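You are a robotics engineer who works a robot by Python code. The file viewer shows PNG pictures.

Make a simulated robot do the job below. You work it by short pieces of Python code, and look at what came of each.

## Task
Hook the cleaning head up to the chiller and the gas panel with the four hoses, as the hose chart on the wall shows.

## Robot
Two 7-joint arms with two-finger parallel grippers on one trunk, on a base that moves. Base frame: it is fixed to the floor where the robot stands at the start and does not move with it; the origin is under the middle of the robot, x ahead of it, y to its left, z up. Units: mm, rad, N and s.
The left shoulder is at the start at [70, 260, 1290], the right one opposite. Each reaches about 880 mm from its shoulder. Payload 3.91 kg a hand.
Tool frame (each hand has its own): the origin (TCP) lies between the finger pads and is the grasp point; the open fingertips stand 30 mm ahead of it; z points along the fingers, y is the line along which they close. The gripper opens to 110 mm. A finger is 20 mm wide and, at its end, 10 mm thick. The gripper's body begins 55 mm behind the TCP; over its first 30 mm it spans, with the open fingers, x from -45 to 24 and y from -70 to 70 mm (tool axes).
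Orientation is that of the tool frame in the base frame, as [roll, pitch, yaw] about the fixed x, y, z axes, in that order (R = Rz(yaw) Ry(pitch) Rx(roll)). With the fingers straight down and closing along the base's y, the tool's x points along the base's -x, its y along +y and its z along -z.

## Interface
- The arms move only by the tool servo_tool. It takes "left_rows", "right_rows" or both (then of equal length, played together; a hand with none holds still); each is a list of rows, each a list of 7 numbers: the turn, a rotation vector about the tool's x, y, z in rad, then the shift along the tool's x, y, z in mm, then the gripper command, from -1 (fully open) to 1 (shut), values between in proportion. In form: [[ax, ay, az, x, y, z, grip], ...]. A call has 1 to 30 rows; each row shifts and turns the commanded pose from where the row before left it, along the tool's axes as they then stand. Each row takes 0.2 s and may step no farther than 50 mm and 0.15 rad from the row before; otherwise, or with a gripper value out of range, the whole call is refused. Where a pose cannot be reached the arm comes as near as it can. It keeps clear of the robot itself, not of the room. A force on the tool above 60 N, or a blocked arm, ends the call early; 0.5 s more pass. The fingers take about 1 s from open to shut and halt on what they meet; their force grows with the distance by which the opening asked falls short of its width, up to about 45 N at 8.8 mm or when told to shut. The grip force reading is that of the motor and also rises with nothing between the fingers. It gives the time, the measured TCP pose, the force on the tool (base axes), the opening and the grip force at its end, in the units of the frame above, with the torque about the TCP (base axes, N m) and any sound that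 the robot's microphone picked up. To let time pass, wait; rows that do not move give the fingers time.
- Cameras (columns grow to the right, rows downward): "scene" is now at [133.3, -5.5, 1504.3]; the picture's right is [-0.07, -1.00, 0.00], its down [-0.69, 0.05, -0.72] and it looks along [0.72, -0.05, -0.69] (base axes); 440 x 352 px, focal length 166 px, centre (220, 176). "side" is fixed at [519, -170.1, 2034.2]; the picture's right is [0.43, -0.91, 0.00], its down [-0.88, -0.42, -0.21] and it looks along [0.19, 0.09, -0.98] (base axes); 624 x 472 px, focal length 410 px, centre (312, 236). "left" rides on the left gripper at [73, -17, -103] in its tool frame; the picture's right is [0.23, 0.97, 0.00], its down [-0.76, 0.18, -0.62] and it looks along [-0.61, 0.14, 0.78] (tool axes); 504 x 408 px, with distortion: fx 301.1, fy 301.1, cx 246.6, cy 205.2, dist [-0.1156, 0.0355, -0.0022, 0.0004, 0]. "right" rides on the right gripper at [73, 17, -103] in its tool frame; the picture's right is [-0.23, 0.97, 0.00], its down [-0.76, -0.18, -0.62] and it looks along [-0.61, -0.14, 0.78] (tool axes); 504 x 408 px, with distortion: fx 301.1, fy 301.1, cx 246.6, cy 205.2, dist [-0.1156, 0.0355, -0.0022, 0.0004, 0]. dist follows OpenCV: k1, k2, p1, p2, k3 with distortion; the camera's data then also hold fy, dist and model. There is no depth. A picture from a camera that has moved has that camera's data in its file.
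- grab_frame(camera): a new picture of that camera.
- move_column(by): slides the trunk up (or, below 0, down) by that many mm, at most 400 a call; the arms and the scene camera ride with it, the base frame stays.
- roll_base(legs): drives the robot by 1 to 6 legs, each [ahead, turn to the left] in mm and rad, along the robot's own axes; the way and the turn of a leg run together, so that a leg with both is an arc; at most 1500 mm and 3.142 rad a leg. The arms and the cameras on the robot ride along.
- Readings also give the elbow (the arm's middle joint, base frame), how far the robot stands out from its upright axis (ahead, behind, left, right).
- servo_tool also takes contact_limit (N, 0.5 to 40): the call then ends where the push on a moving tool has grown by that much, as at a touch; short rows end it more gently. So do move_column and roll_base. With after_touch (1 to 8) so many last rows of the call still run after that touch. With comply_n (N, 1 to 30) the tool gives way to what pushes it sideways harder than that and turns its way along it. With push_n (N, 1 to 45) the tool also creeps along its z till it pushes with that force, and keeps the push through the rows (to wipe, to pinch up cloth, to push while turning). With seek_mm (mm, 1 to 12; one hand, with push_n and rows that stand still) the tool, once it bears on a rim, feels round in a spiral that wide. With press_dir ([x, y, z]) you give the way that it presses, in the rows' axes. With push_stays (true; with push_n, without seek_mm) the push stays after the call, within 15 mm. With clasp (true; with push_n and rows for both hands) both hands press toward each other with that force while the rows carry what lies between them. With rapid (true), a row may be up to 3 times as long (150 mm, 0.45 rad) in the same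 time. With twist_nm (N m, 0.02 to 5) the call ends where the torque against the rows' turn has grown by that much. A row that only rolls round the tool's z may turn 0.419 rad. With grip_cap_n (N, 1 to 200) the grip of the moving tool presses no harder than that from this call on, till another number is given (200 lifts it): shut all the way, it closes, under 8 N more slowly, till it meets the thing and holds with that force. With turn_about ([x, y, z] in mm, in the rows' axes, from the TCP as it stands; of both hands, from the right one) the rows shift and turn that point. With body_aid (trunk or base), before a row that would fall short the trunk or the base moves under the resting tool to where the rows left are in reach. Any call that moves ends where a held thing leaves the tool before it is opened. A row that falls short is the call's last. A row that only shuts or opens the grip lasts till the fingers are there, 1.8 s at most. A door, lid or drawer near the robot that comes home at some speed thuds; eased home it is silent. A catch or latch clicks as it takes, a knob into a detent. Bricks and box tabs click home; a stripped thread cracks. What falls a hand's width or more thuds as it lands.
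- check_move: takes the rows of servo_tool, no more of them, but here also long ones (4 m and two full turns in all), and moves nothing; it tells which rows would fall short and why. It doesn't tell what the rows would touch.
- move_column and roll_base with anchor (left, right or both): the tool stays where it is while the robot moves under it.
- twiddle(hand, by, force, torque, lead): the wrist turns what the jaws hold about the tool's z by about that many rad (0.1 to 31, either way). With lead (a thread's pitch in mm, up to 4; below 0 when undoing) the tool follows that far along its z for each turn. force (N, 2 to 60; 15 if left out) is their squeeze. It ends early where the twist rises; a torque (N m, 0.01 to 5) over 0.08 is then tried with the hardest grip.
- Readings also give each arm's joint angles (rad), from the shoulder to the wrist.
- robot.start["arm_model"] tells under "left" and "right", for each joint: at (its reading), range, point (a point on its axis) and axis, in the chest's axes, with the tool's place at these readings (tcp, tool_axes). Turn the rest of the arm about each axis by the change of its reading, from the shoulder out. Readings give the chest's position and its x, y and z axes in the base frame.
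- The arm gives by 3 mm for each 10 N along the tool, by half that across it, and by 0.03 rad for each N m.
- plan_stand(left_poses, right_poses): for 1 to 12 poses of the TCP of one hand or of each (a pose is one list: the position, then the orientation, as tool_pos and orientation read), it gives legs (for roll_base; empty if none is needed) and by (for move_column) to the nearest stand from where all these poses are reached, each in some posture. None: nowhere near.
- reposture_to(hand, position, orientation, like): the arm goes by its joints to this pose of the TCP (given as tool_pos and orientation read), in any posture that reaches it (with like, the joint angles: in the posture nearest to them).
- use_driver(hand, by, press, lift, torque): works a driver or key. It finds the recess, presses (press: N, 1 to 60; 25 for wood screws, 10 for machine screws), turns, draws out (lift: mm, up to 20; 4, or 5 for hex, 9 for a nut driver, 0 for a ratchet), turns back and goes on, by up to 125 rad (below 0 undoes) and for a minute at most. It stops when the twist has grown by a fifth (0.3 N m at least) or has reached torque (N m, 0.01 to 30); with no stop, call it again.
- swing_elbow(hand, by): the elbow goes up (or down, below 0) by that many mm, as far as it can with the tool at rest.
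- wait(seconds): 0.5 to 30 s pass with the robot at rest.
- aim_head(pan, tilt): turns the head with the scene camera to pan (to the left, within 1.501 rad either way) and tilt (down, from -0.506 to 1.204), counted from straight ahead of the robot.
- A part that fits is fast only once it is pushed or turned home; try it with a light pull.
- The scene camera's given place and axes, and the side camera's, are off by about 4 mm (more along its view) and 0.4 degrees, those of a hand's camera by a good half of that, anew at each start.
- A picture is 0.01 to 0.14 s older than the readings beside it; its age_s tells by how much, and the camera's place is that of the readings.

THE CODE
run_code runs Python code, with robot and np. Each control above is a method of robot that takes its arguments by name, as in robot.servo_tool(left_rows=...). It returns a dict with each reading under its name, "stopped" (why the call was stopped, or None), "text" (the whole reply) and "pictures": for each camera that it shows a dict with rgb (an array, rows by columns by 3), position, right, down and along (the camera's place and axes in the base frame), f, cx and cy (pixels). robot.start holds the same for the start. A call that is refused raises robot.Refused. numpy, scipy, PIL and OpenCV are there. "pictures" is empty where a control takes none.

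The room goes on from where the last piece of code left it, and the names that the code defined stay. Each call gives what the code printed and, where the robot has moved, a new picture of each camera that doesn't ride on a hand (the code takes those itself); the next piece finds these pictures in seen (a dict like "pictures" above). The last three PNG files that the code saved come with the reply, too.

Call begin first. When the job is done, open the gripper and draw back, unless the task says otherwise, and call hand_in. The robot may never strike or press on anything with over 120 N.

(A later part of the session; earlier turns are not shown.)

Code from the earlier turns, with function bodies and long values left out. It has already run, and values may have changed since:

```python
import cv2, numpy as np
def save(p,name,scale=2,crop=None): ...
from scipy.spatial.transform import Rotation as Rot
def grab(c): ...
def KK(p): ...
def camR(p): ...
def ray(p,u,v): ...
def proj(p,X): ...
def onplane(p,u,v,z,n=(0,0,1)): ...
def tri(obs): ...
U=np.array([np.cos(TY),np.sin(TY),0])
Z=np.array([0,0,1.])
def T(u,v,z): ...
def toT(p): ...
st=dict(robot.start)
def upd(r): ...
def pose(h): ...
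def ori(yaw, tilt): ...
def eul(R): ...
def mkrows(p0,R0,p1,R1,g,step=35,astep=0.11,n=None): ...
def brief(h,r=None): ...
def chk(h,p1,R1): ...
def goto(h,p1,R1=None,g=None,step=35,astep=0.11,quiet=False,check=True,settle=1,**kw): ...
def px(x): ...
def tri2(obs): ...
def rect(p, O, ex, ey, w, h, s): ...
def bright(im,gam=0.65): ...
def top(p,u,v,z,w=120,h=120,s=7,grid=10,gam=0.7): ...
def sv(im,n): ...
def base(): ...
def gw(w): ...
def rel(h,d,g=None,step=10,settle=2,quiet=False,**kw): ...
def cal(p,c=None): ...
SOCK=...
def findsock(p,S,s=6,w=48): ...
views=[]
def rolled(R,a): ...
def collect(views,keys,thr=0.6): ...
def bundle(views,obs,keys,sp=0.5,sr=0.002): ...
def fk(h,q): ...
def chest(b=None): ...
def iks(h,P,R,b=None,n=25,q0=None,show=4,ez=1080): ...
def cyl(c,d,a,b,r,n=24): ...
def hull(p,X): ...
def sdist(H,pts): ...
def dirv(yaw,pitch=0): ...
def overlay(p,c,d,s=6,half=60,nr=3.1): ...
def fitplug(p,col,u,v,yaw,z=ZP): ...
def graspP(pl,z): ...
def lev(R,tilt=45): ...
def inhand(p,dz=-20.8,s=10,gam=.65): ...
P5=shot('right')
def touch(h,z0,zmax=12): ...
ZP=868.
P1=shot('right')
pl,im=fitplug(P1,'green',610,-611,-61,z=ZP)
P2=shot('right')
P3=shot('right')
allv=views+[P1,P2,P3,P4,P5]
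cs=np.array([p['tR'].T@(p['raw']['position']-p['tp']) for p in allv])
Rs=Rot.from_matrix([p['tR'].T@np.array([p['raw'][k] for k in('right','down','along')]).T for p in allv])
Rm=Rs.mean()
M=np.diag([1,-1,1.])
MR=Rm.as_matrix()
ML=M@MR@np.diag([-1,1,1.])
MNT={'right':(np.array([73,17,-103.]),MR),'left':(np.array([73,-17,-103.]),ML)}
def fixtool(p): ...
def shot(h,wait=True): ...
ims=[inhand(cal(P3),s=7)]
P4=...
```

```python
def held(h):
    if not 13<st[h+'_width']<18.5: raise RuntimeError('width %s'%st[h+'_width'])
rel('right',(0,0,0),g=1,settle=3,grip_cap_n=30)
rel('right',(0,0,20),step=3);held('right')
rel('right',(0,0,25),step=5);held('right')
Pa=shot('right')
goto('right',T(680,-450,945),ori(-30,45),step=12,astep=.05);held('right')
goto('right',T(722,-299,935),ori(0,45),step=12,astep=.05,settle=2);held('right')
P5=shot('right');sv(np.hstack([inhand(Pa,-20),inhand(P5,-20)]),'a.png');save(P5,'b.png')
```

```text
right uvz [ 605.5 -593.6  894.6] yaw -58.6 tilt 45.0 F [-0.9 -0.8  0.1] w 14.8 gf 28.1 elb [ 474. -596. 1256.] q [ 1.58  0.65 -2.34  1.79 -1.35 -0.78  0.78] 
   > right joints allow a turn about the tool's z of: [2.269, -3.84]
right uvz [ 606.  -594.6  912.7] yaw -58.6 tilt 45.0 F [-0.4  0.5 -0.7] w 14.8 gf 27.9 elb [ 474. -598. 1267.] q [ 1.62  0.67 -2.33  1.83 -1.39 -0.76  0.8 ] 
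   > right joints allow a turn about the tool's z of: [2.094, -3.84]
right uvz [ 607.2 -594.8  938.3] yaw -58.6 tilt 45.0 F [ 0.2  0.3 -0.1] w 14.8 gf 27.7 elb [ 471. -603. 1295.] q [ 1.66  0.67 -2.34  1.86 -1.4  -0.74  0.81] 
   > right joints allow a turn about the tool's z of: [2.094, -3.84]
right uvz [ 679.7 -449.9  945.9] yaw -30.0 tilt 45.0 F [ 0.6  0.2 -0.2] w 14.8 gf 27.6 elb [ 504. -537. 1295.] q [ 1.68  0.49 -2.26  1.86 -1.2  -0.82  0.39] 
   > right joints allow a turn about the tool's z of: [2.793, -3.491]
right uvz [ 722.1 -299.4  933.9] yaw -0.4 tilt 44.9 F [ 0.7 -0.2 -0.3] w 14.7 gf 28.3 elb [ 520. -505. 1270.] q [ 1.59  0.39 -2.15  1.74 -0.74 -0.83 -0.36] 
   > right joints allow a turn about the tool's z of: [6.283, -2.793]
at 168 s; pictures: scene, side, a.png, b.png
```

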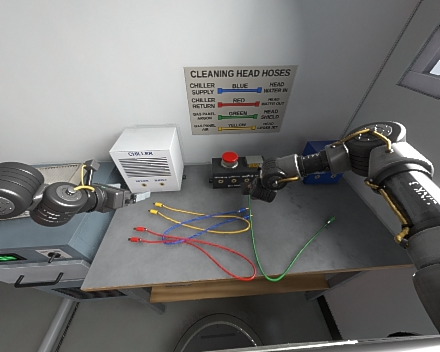

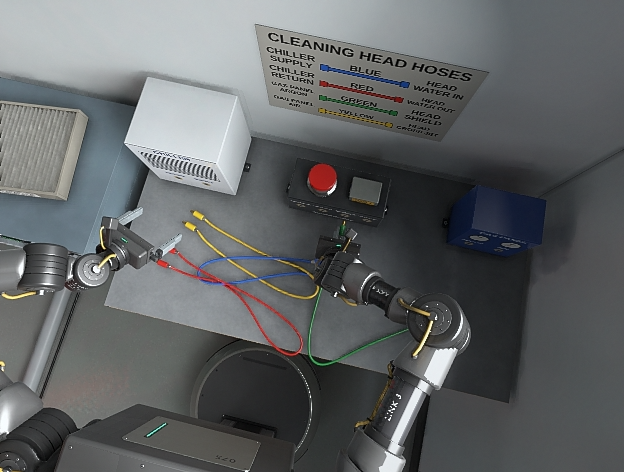

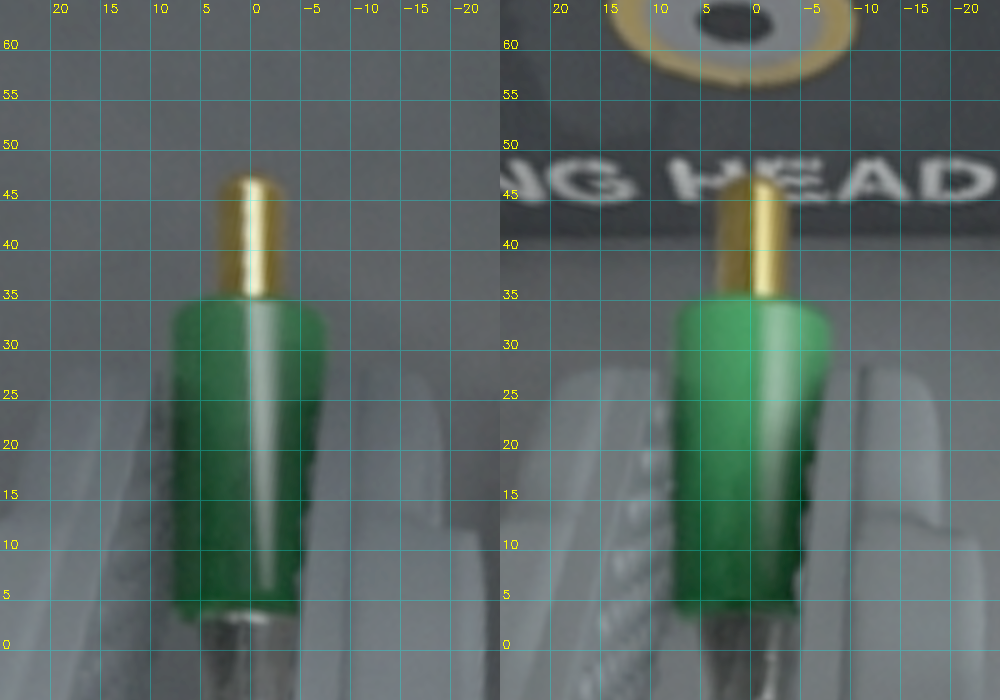

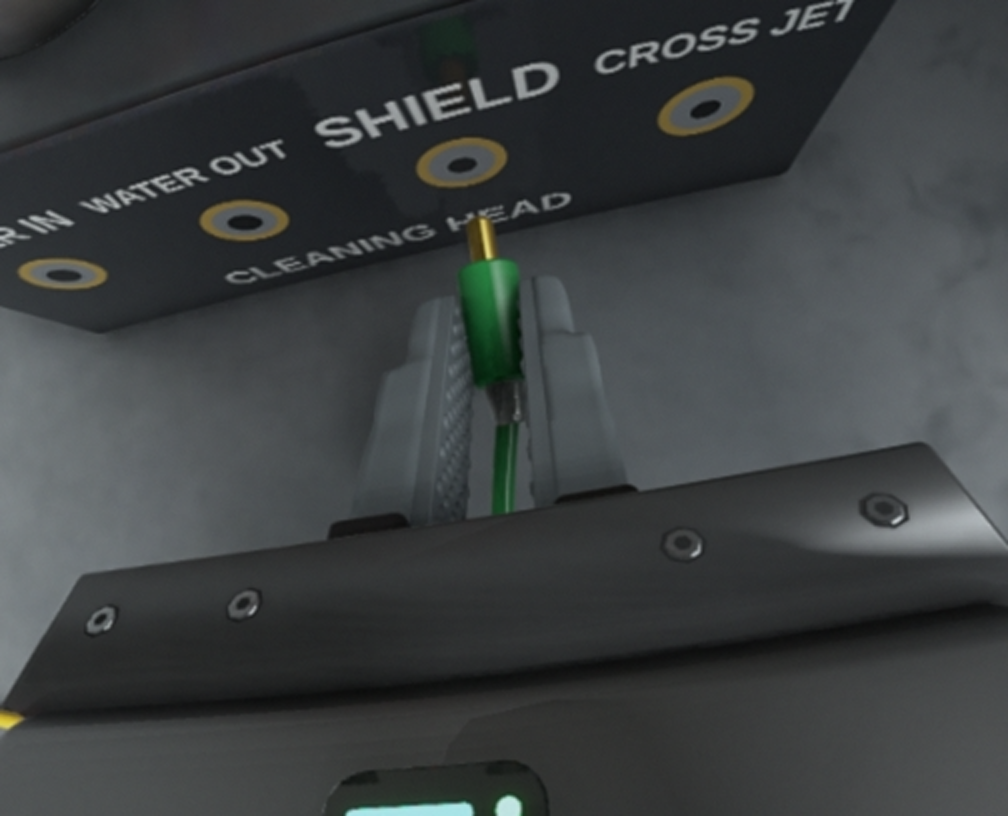

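```python
goto('left',T(660,20,1010),ori(-60,80))
goto('left',T(690,-135,965),ori(-72,88),contact_limit=8)
rel('right',(11,1.3,0),step=3)
Q=shot('left');P6=shot('right');save(Q,'a.png');sv(inhand(P6,-20),'b.png')
m=proj(Q,T(775,-299,914))[0].astype(int);print(m)
sv(cv2.resize(bright(Q['rgb'][m[1]-40:m[1]+40,m[0]-50:m[0]+50]),None,fx=10,fy=10,interpolation=cv2.INTER_CUBIC),'c.png')
```

```text
left uvz [ 659.7   22.7 1009.5] yaw -60.2 tilt 79.8 F [ 0.5  0.1 -0.7] w 109.9 gf 0.0 elb [ 417.  404. 1192.] q [ 1.28  0.86 -2.    1.82  0.38  0.08 -1.92] 
   > left joints allow a turn about the tool's z of: [1.222, -5.061]
left uvz [ 690.4 -138.1  964.6] yaw -71.8 tilt 88.3 F [ 0.3  0.1 -0.8] w 109.9 gf 0.0 elb [ 479.  264. 1112.] q [ 1.12  0.42 -1.91  1.35  0.47  0.31 -1.89] 
   > left joints allow a turn about the tool's z of: [1.396, -6.109]
right uvz [ 734.4 -299.9  933.8] yaw -0.4 tilt 44.9 F [-0.4  0.4 -0.2] w 14.7 gf 27.8 elb [ 523. -500. 1273.] q [ 1.6   0.38 -2.17  1.7  -0.71 -0.79 -0.39] 
   > right joints allow a turn about the tool's z of: [6.283, -2.793]
[207 112]
at 180 s; pictures: scene, side, a.png, b.png, c.png
```

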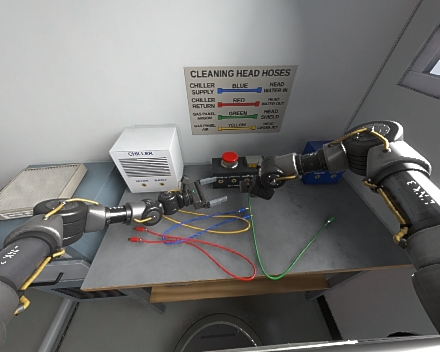

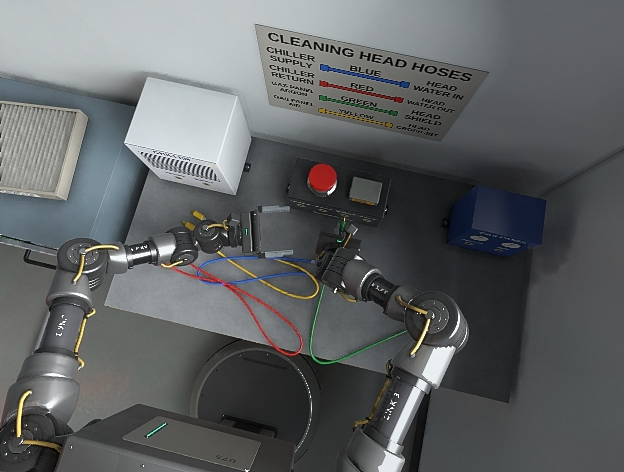

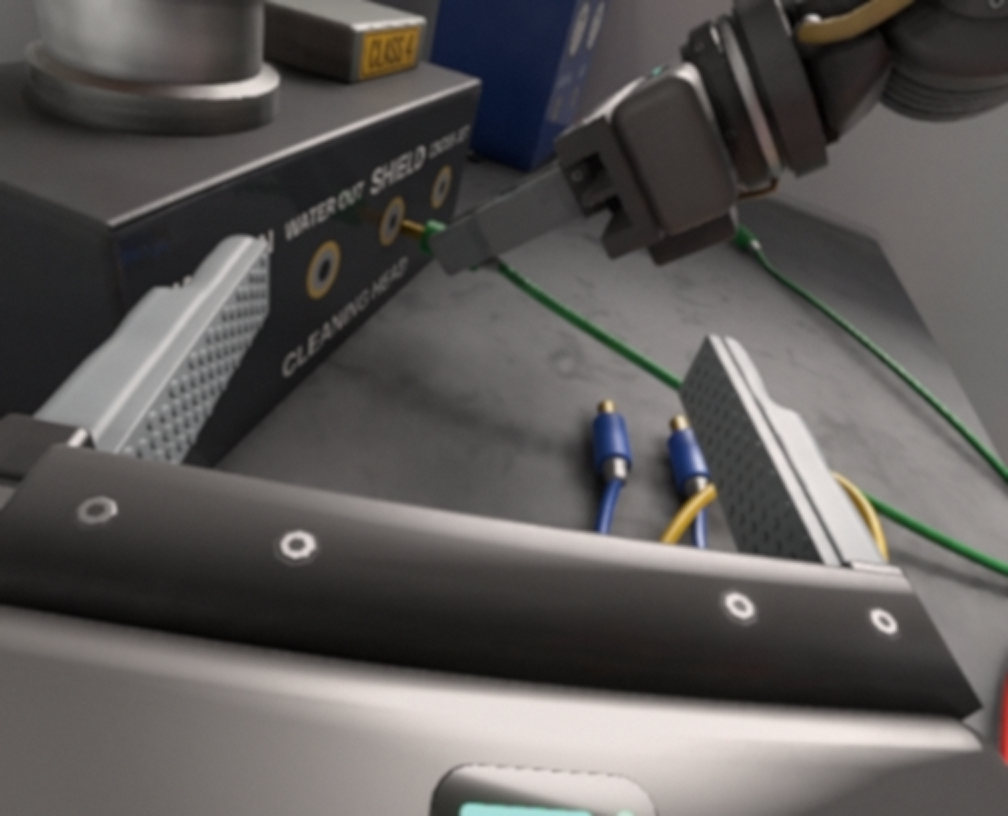

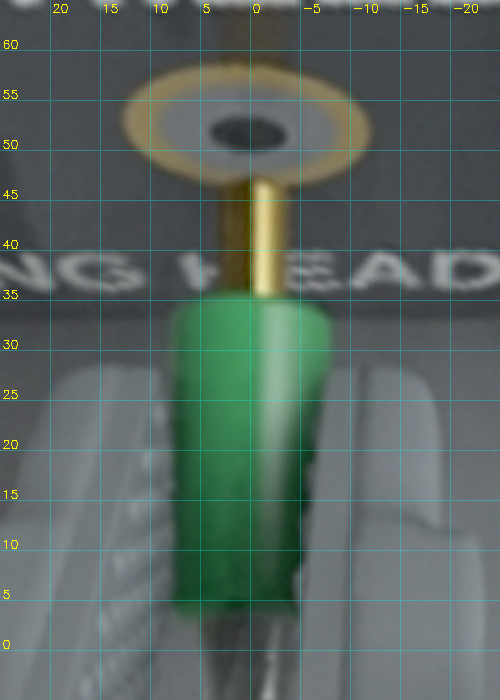

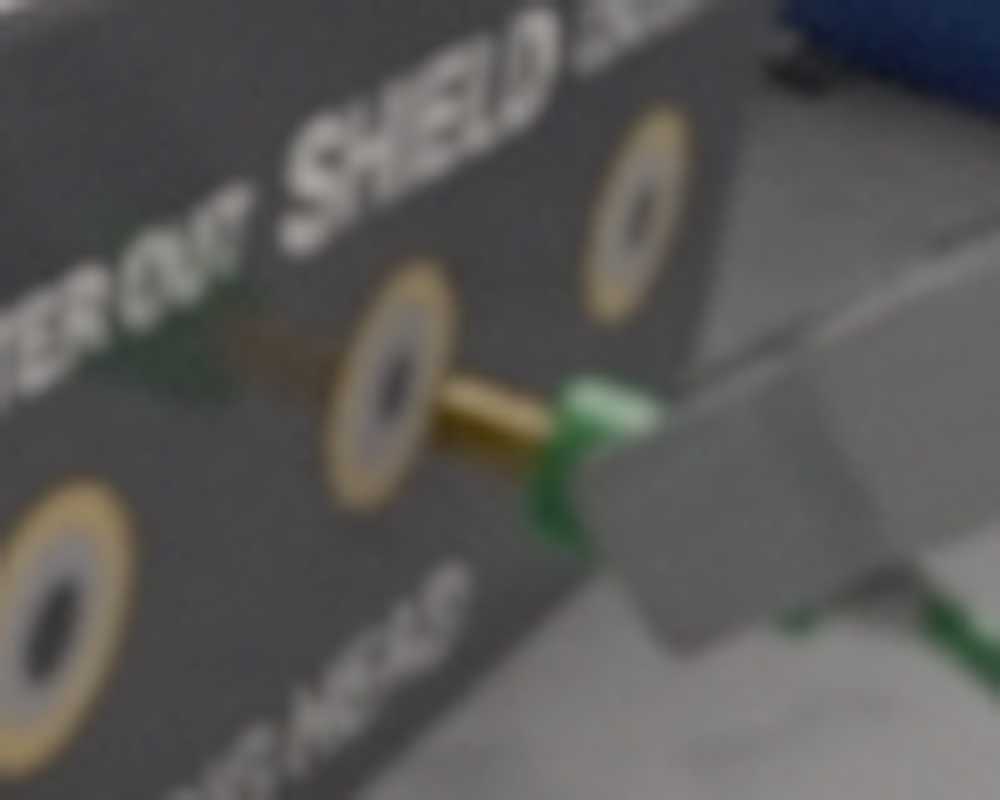

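```python
def sidev(p,S,s=12):
    im=bright(rect(p,T(S[0]-15,S[1],S[2]),-U,-Z,70,44,s));o=im.copy();H,W=im.shape[:2]
    for g in range(-20,21,5): cv2.line(o,(0,int(H/2-g*s)),(W,int(H/2-g*s)),(0,255,255),2 if g==0 else 1)
    for g in range(-45,21,5): cv2.line(o,(int(W/2-(g+15)*s),0),(int(W/2-(g+15)*s),H),(0,255,255),2 if g==0 else 1)
    return cv2.addWeighted(im,.75,o,.25,0)
sv(sidev(Q,SOCK['shield']),'a.png')
def fw(h,d,lim=None,step=1.,quiet=True):
    kw={} if lim is None else dict(contact_limit=lim)
    r=rel(h,(d,0,0),step=step,settle=0 if lim else 2,quiet=True,**kw)
    t1=r['text'];f1=toT(st[h+'_force']);r2=upd(robot.wait(seconds=0.5))
    snd=[l for l in (t1+'\n'+r2['text']).split('\n') if any(w in l.lower() for w in('sound','click','heard','thud','micro'))]
    print('uvz',toT(pose(h)[0]).round(1),'F',f1.round(1),toT(st[h+'_force']).round(1),'Tq',toT(st[h+'_torque']).round(2),'w',st[h+'_width'],'stop' if r['stopped'] else '',snd)
    return r
r=fw('right',12,lim=4)
print(r['text'])
P7=shot('right');Q=shot('left');sv(inhand(P7,-20),'b.png');sv(sidev(Q,SOCK['shield']),'c.png')
```

```text
uvz [ 739.6 -299.1  933.8] F [-0.8 -0.2  0.1] [-0.5 -0.4 -0.3] Tq [-0.01  0.    0.02] w 14.7 stop []
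t: 182.5
left_tool_pos: [703.6, 9.5, 964.7]
left_orientation: [2.996, -1.539, -0.896]
left_force: [-0.3, 0.7, 0.4]
left_torque: [0.01, 0.0, -0.03]
left_width: 109.9
left_grip_force: 0.1
left_joint angles: [1.115, 0.417, -1.906, 1.353, 0.468, 0.309, -1.89]
left_elbow: [410.9, 356.7, 1115.9]
right_tool_pos: [785.9, -137.4, 933.9]
right_orientation: [-3.139, -0.784, 0.203]
right_force: [-0.7, -0.4, 0.1]
right_torque: [0.0, -0.01, 0.01]
right_width: 14.7
right_grip_force: 27.2
right_joint angles: [1.595, 0.375, -2.166, 1.677, -0.702, -0.778, -0.405]
right_elbow: [615.7, -377.1, 1274.4]
right joints allow a turn about the tool's z of: [6.283, -2.793]
trunk travel left (down, up): [-791.0, 149.0]
robot x, y, heading: [117.2, -99.4, 0.206]
stands out: [678.0, 284.0, 467.0, 453.0]
chest position: [113.9, -101.1, 1280.3]
chest axes: [[0.9781, 0.208, 0.0], [-0.208, 0.9781, 0.0], [0.0, 0.0, 1.0]]
head pan, tilt: [-0.066, 0.764]
stopped in row 11 (right hand): the force on the tool changed by as much as was asked; the commanded pose now lies on the row's line, as far along as the tool got
at 184 s; pictures: scene, side, a.png, b.png, c.png
```

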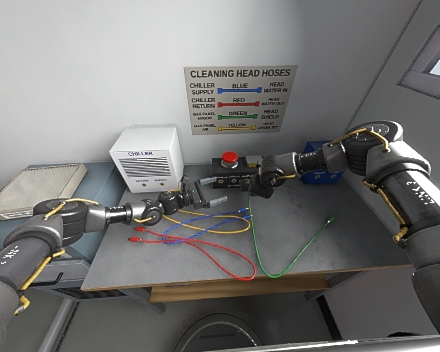

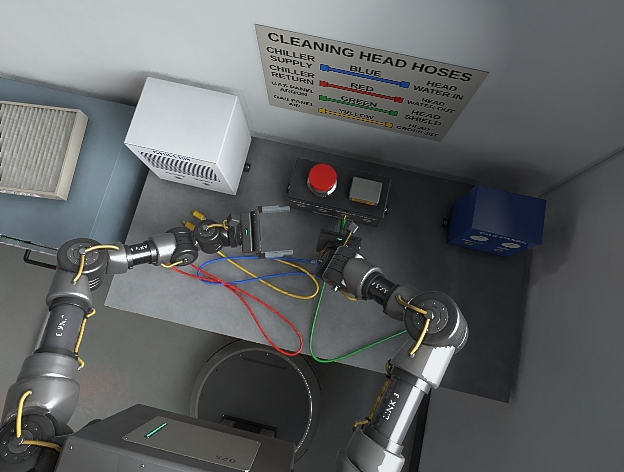

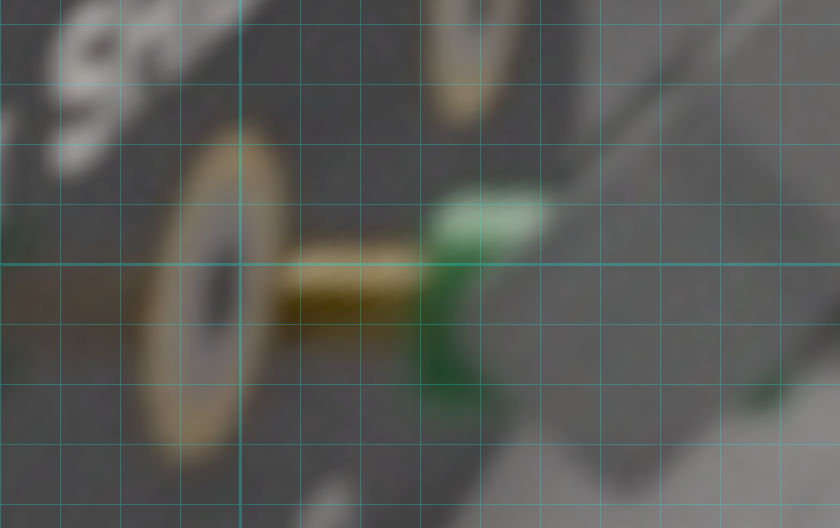

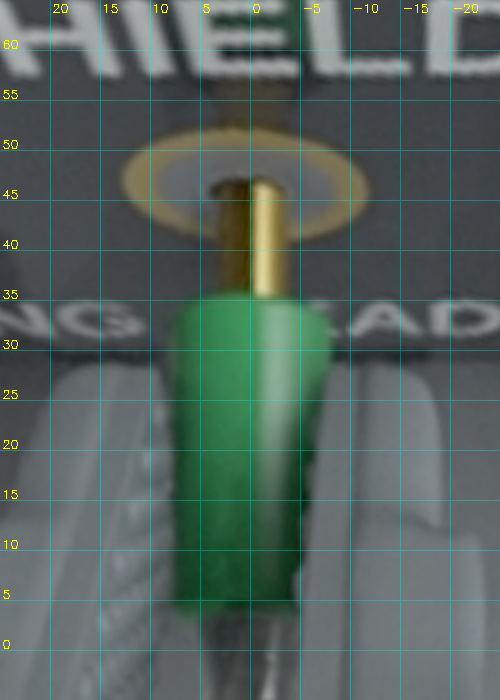

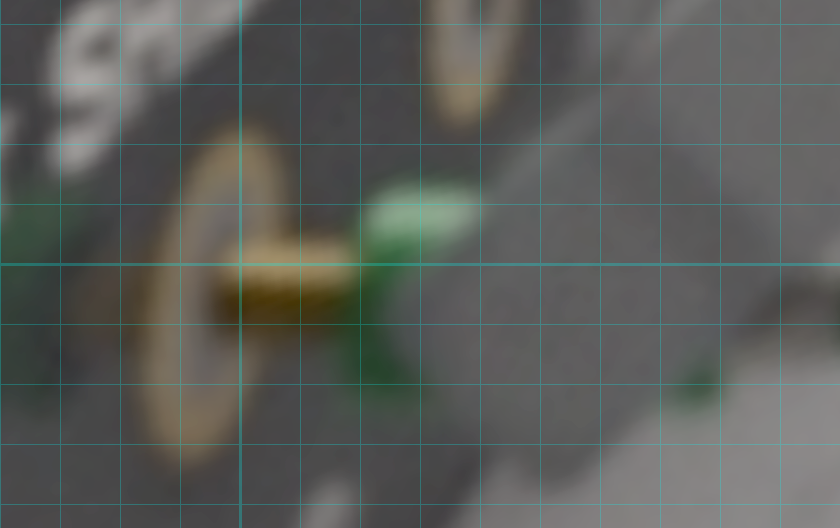

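```python
rel('right',(0,0.3,-0.2),quiet=True)
for i in range(3):
    r=fw('right',1.5,step=.5)
P7=shot('right');Q=shot('left');sv(inhand(P7,-20),'b.png');sv(sidev(Q,SOCK['shield']),'c.png')
```

```text
uvz [ 740.  -298.3  935.2] F [-2.8  0.3  0.7] [-3.1 -0.7  0.9] Tq [ 0.02 -0.01 -0.01] w 14.7  []
uvz [ 742.4 -298.9  934.7] F [-3.2 -1.1  0. ] [-3.6  0.   0.9] Tq [-0.02  0.06  0.02] w 14.7  []
uvz [ 742.7 -299.2  934.3] F [-5.   0.7  0.8] [-4.2 -0.2  0.1] Tq [-0.02  0.05  0.02] w 14.7  []
at 190 s; pictures: scene, side, b.png, c.png
```

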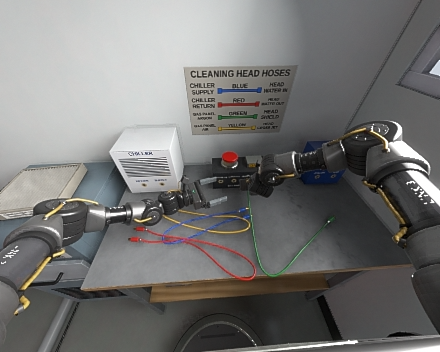

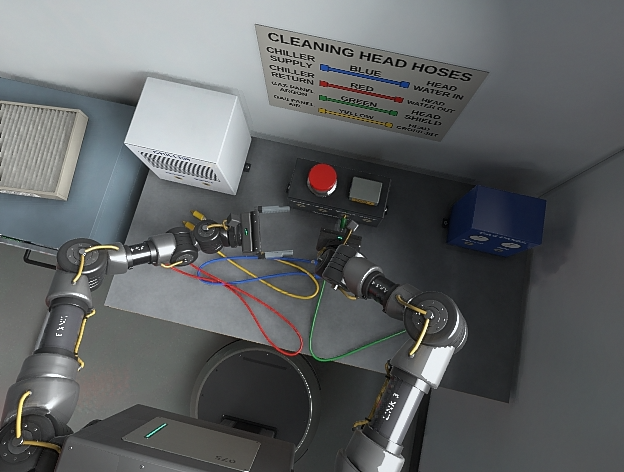

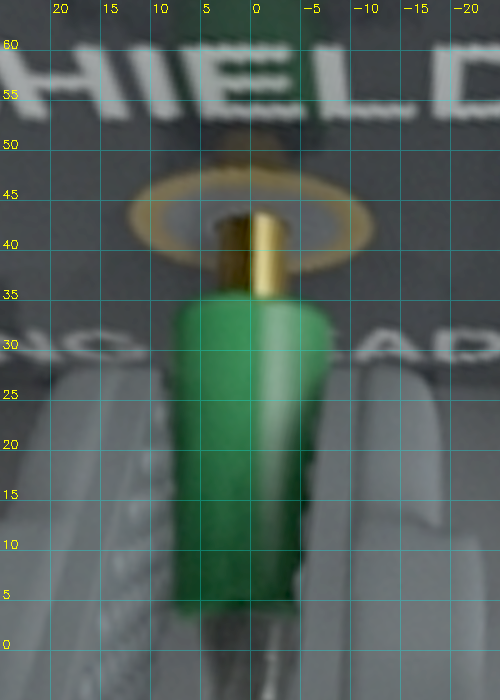

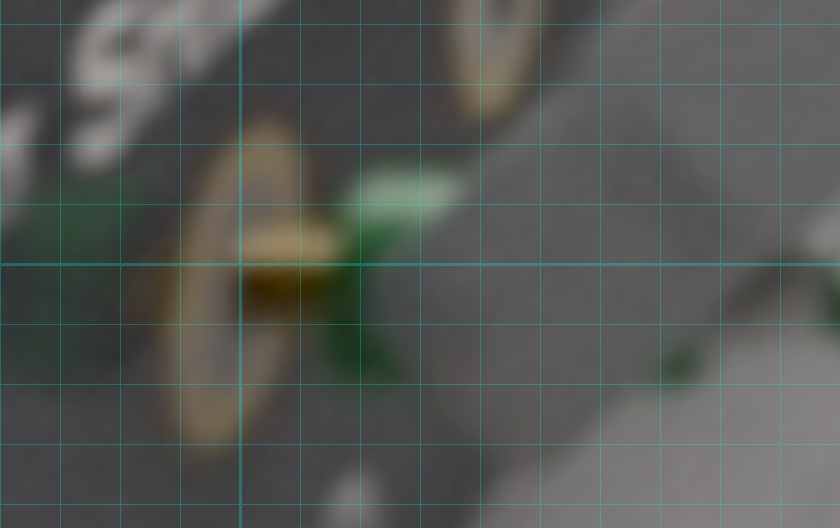

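```python
for i in range(9):
    r=fw('right',1.5,step=.5)
    if toT(st['right_force'])[0]<-14: break
P7=shot('right');Q=shot('left');sv(inhand(P7,-20),'b.png');sv(sidev(Q,SOCK['shield']),'c.png')
```

```text
uvz [ 744.8 -299.9  935.3] F [-4.4 -0.3  2.5] [-4.7 -0.2  1.3] Tq [ 0.03 -0.03  0.03] w 14.7  []
uvz [ 745.7 -298.2  935. ] F [-4.8  0.5  1. ] [-4.7 -1.2  1.5] Tq [-0.02 -0.04  0.03] w 14.7  []
uvz [ 746.5 -297.4  934.9] F [-6.9 -0.5  1.5] [-6.6  0.1  3. ] Tq [-0.01  0.03  0.  ] w 14.7  []
uvz [ 747.1 -297.4  935. ] F [-10.5  -0.5   2.4] [-10.2  -0.2   1.9] Tq [0.01 0.09 0.  ] w 14.7  []
uvz [ 747.3 -298.3  935.5] F [-12.   -1.8   2.3] [-10.9  -2.3   3.3] Tq [-0.06  0.12 -0.06] w 14.7  []
uvz [ 747.7 -298.5  935.6] F [-13.6  -1.4   1.2] [-14.6  -0.5   2.3] Tq [ 0.    0.16 -0.03] w 14.7  []
at 201 s; pictures: scene, side, b.png, c.png
```

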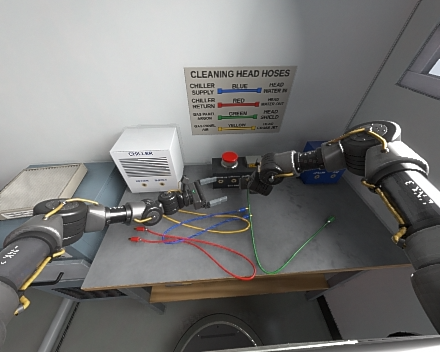

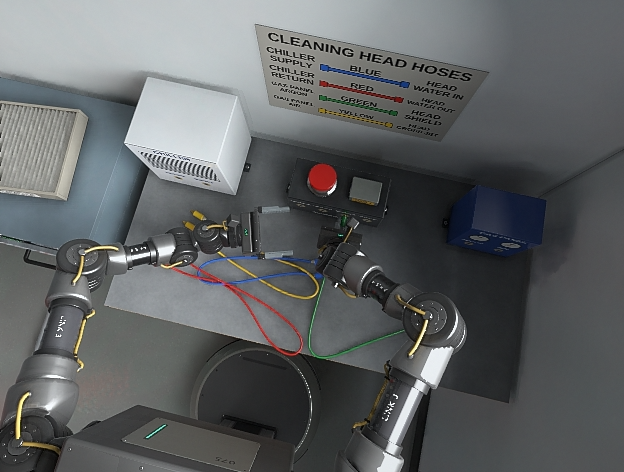

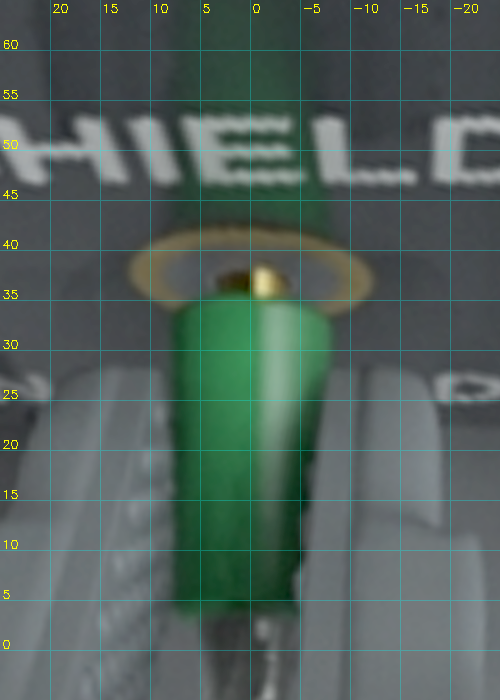

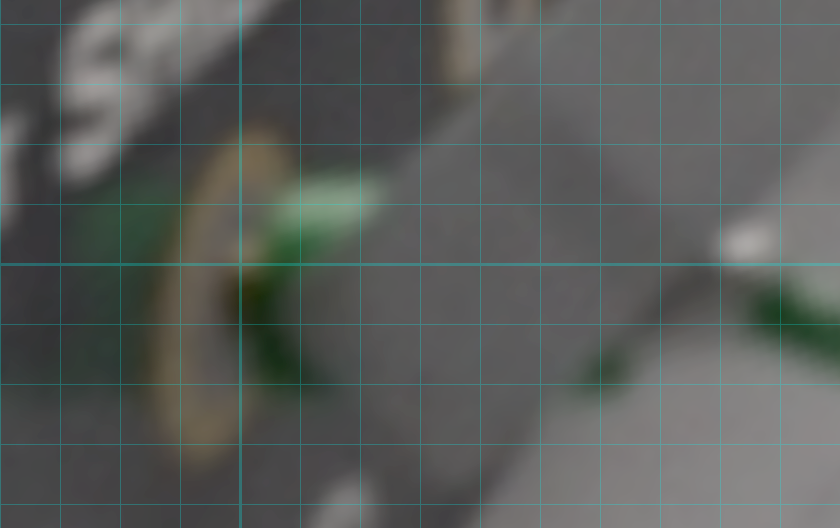

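```python
rel('right',(0,0,0.4),g=1,settle=3,grip_cap_n=45,quiet=True)
for i in range(9):
    r=fw('right',1.5,step=.5)
    ex=[l for l in r['text'].split('\n') if not(l.startswith('left_') or l.startswith('right_') or l.split(':')[0] in('t','trunk travel left (down, up)','robot x, y, heading','stands out','chest position','chest axes','head pan, tilt') or 'joints allow' in l)]
    if ex: print(ex);break
    if toT(st['right_force'])[0]<-26: break
P7=shot('right');Q=shot('left');sv(inhand(P7,-20),'b.png');sv(sidev(Q,SOCK['shield']),'c.png')
```

```text
uvz [ 748.7 -299.9  935.7] F [-16.7   0.1   0.9] [-16.9  -0.3   0.4] Tq [0.03 0.27 0.01] w 14.5  []
uvz [ 751.7 -299.6  934.9] F [-12.   -1.2   0.3] [-11.5  -0.6   0.5] Tq [-0.03  0.19 -0.05] w 14.5  ['heard: snap']
['heard: snap']
at 206 s; pictures: scene, side, b.png, c.png
```

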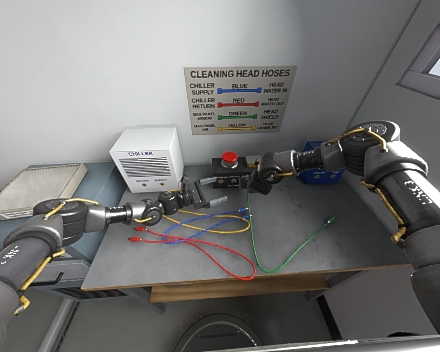

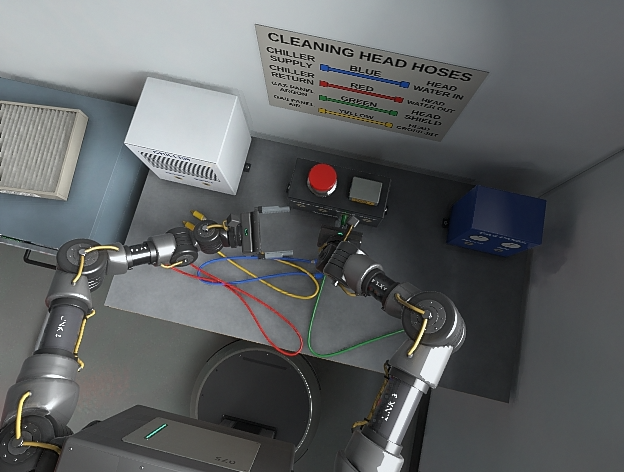

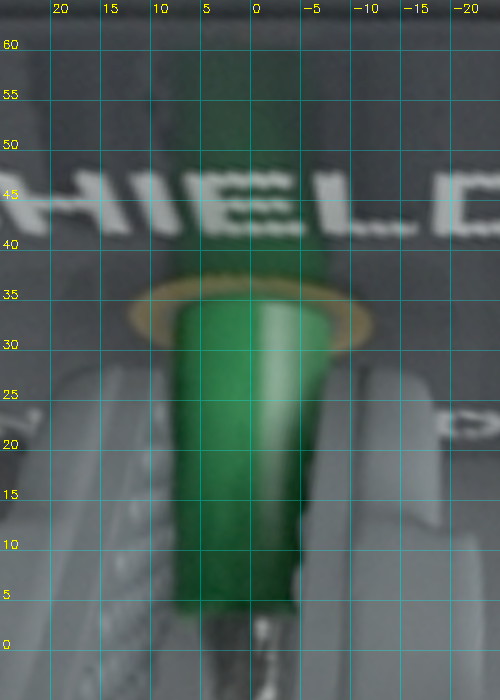

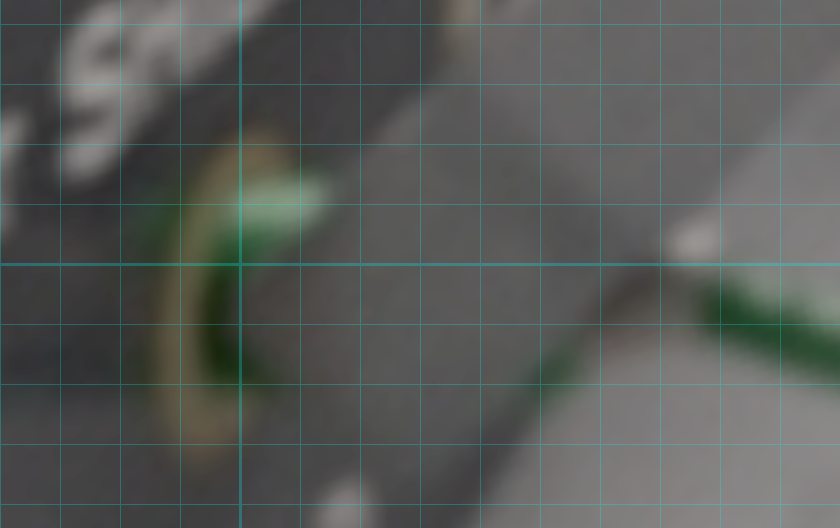

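```python
fw('right',1.0,step=.5)
def pulltest(h,target=6):
    for i in range(12):
        fw(h,-1.3,step=.65)
        if toT(st[h+'_force'])[0]>target: return True
    return False
ok=pulltest('right');print(ok)
P7=shot('right');sv(inhand(P7,-20),'a.png')
def release(h):
    F=toT(st[h+'_force']);rel(h,(F[0]*.25,F[1]*.15,F[2]*.2),step=1,quiet=True)
    rel(h,(0,0,0),g=gw(30),settle=4)
    rel(h,(-12,0,12),step=4,quiet=True,settle=0);rel(h,(-25,0,40),step=10)
if ok:
    release('right');P8=shot('right');save(P8,'b.png')
```

```text
uvz [ 751.8 -299.7  935. ] F [-14.   -0.9   0.7] [-14.4  -0.8   0.2] Tq [-0.01  0.26  0.01] w 14.5  []
uvz [ 751.8 -299.6  934.9] F [-13.5  -2.    1.8] [-11.5  -1.8   0.6] Tq [-0.05  0.18  0.01] w 14.5  []
uvz [ 751.7 -299.6  934.9] F [-11.4  -2.    0.1] [-11.1  -1.3   0.9] Tq [-0.04  0.2   0.  ] w 14.5  []
uvz [ 751.7 -299.7  934.8] F [-6.1 -1.2  0.4] [-6.5 -0.7  0.9] Tq [-0.03  0.15  0.04] w 14.5  []
uvz [ 751.7 -299.7  934.7] F [-4.4 -1.   0.4] [-3.8 -0.2  1.3] Tq [-0.    0.09  0.03] w 14.5  []
uvz [ 751.7 -299.7  934.7] F [-1.7 -0.7 -2.6] [-0.8  0.9 -3.1] Tq [-0.03  0.12  0.08] w 14.5  []
uvz [ 751.6 -299.7  934.7] F [ 1.1 -0.3 -1.3] [ 1.5 -0.3 -1.9] Tq [0.04 0.07 0.03] w 14.5  []
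uvz [ 751.5 -299.7  934.5] F [ 3.7  0.  -0.3] [ 3.8  0.2 -0.3] Tq [-0.02 -0.04  0.02] w 14.5  []
uvz [ 751.  -298.5  935. ] F [ 6.5 -0.5 -0.5] [ 7.4  0.3 -1.1] Tq [ 0.   -0.09  0.06] w 14.5  []
True
right uvz [ 750.1 -298.6  934.8] yaw -0.2 tilt 45.1 F [ 0.3 -1.   0.4] w 30.2 gf 0.1 elb [ 521. -497. 1270.] q [ 1.59  0.37 -2.16  1.64 -0.68 -0.76 -0.44] 
   > right joints allow a turn about the tool's z of: [6.283, -2.793]
right uvz [ 713.4 -299.4  986.5] yaw -0.2 tilt 45.1 F [ 0.1 -0.5  0. ] w 30.2 gf 0.0 elb [ 515. -511. 1310.] q [ 1.67  0.41 -2.1   1.84 -0.9  -0.81 -0.25] 
   > right joints allow a turn about the tool's z of: [3.84, -2.967]
at 227 s; pictures: scene, side, a.png, b.png
```

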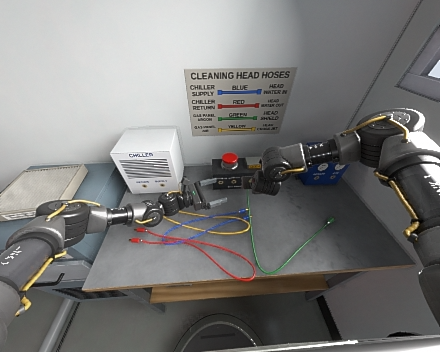

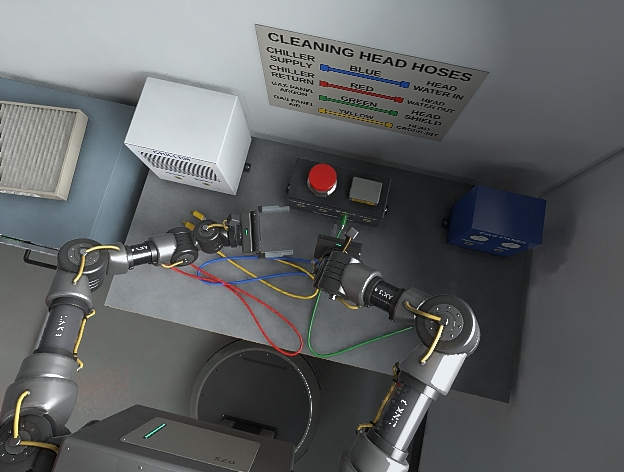

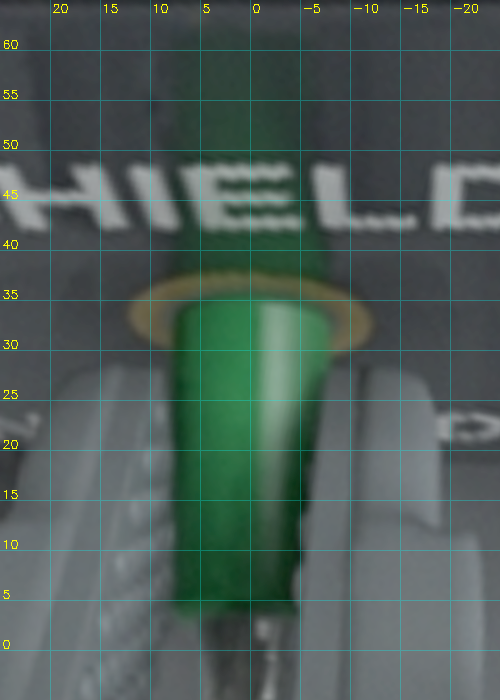

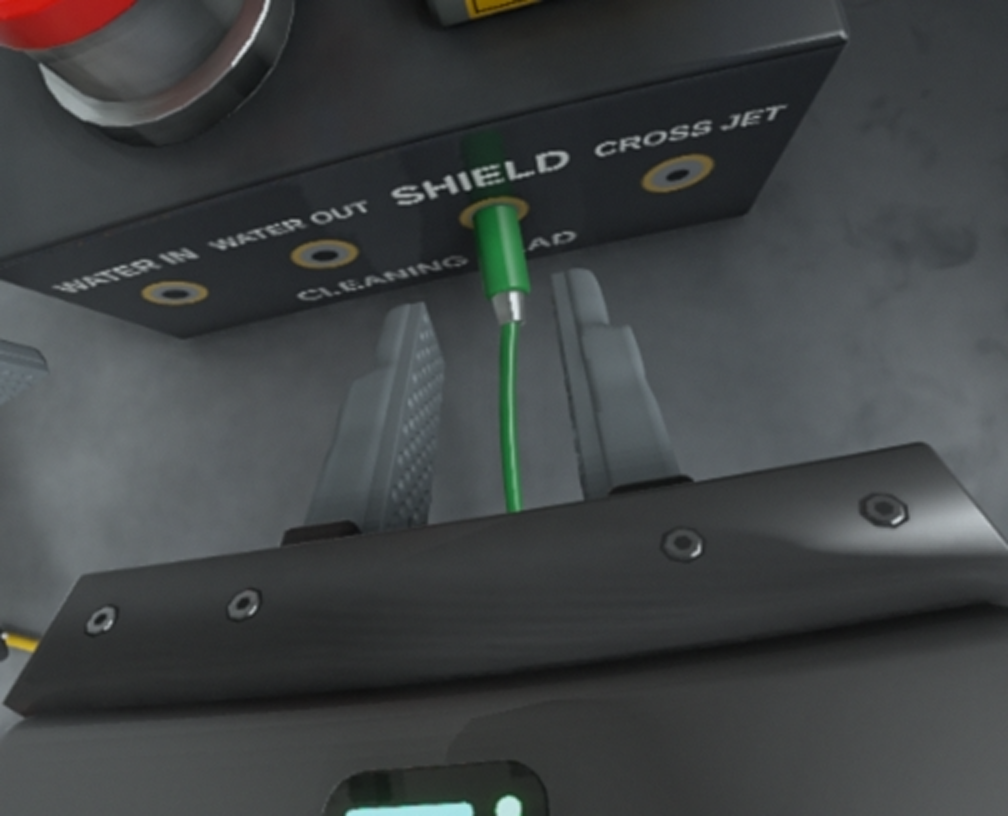

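```python
goto('left',T(640,40,1030),ori(-50,70),quiet=True)
goto('left',T(620,170,1080),ori(-20,45))
goto('right',T(650,-480,980),ori(-30,45))
goto('right',T(570,-606,945),ori(-58,45),astep=.07,settle=2)
P1=shot('right');pl,im=fitplug(P1,'green',573,-628,-61,z=ZP);print(pl);sv(im,'a.png');save(P1,'b.png')
```

```text
left uvz [ 620.2  170.7 1080.6] yaw -20.1 tilt 45.3 F [-1.1  0.4  0.9] w 109.9 gf 0.0 elb [ 361.  456. 1338.] q [ 1.91  1.06 -2.08  2.28 -0.69 -0.56 -0.93] 
   > left joints allow a turn about the tool's z of: [1.92, -3.84]
right uvz [ 651.  -478.9  980.6] yaw -29.8 tilt 44.9 F [ 0.8 -0.3  0.2] w 30.2 gf 0.0 elb [ 482. -583. 1312.] q [ 1.7   0.62 -2.18  2.   -1.32 -0.87  0.41] 
   > right joints allow a turn about the tool's z of: [2.618, -3.491]
right uvz [ 567.3 -606.9  946.1] yaw -58.1 tilt 44.8 F [0.3 0.3 0.7] w 30.2 gf 0.1 elb [ 464. -606. 1312.] q [ 1.74  0.69 -2.47  2.02 -1.4  -0.77  0.94] 
   > right joints allow a turn about the tool's z of: [2.094, -3.84]
[ 572.928 -628.391  -59.653]
at 235 s; pictures: scene, side, a.png, b.png
```

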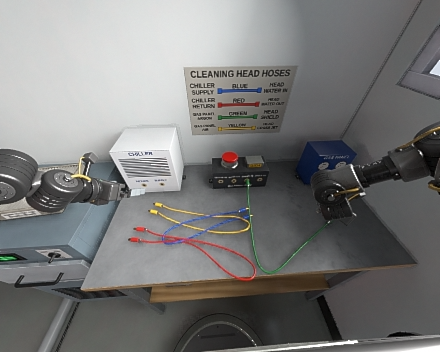

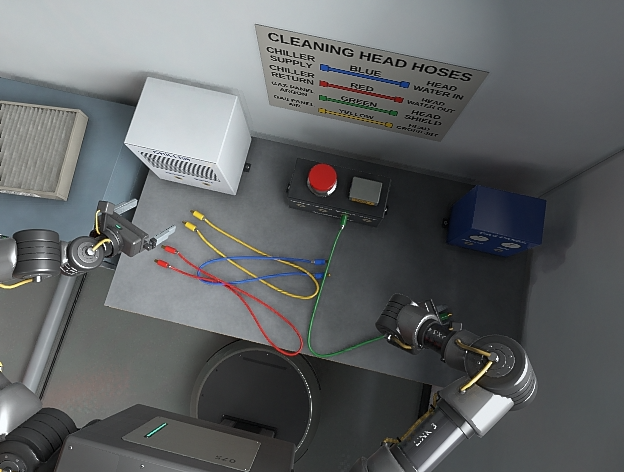

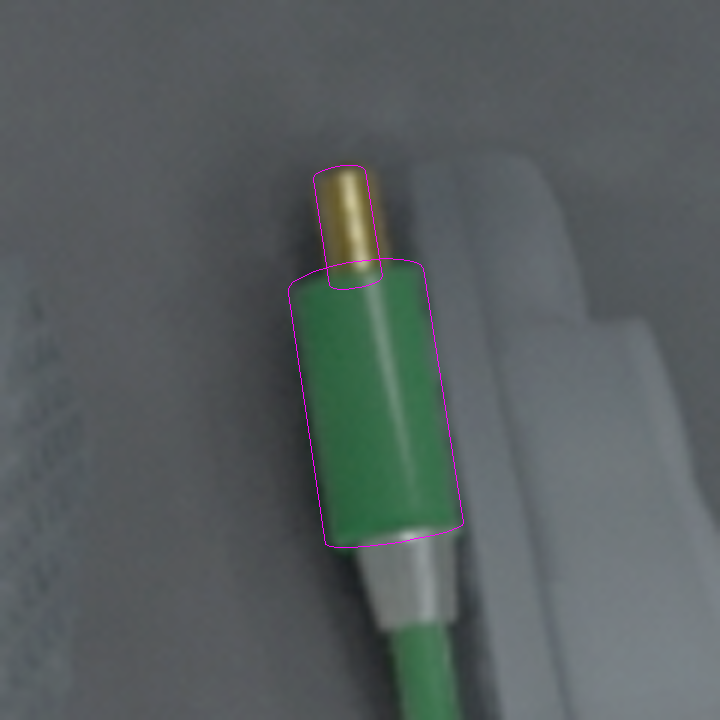

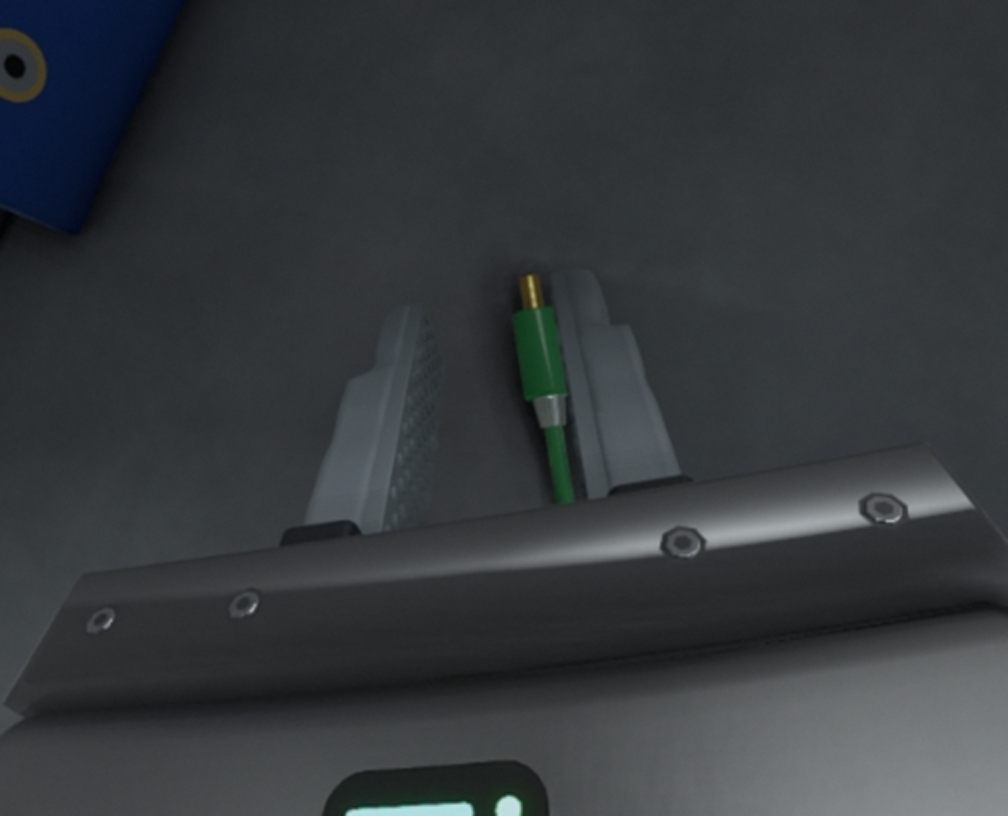

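```python
def descend(h,col,pl,w=29,zh=899):
    goto(h,graspP(pl,915),ori(pl[2],45),g=gw(w),step=15,astep=.07,settle=2,quiet=True)
    p=shot(h);pl,im=fitplug(p,col,*pl,z=ZP)
    goto(h,graspP(pl,zh),ori(pl[2],45),step=6,settle=2,contact_limit=5,quiet=True)
    for i in range(3):
        p=shot(h);pl,im=fitplug(p,col,*pl,z=ZP)
        d=toT(graspP(pl,0)-p['tp']);d[2]=0;print('plug',pl.round(1),'off',d.round(1))
        if np.linalg.norm(d)<0.9: break
        rel(h,d,step=2,quiet=True)
    brief(h)
    return pl,p,im
def grip(h):
    r=rel(h,(0,0,-16),step=0.8,contact_limit=3,settle=0,quiet=True)
    z=pose(h)[0][2];print('touch at',z,bool(r['stopped']))
    if z>891.5: raise RuntimeError('high touch')
    rel(h,(0,0,0),g=gw(19),settle=3,quiet=True)
    rel(h,(0,0,0),g=gw(12),settle=4,quiet=True,grip_cap_n=30);held(h)
    p=shot(h);dz=ZP-(p['tp'][2]+p['tp0'][2])/2;print('dz',dz,st[h+'_width'],st[h+'_grip_force'],st[h+'_force'])
    rel(h,(0,0,5),step=1,quiet=True);held(h)
    rel(h,(0,0,0),g=1,settle=4,grip_cap_n=30,quiet=True);held(h)
    rel(h,(0,0,15),step=3,quiet=True);held(h)
    p2=shot(h);brief(h)
    return np.hstack([inhand(p,-20),inhand(p2,-20)])
pl,p,im=descend('right','green',pl);sv(im,'a.png')
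sv(grip('right'),'b.png')
```

```text
plug [ 572.7 -628.6  -58.6] off [ 0.2 -0.3  0. ]
right uvz [ 563.2 -611.7  900.5] yaw -58.7 tilt 45.1 F [0.3 0.1 0.7] w 29.5 gf 0.0 elb [ 466. -605. 1276.] q [ 1.62  0.67 -2.48  1.92 -1.34 -0.83  0.91] 
touch at 888.5 True
dz -20.99822282937771 15.0 11.5 [0.6, -0.2, 0.1]
right uvz [ 562.7 -612.4  908.2] yaw -58.7 tilt 45.1 F [-0.9 -0.7  0.4] w 14.5 gf 24.9 elb [ 465. -604. 1279.] q [ 1.63  0.68 -2.46  1.94 -1.36 -0.83  0.92]
at 250 s; pictures: scene, side, a.png, b.png
```

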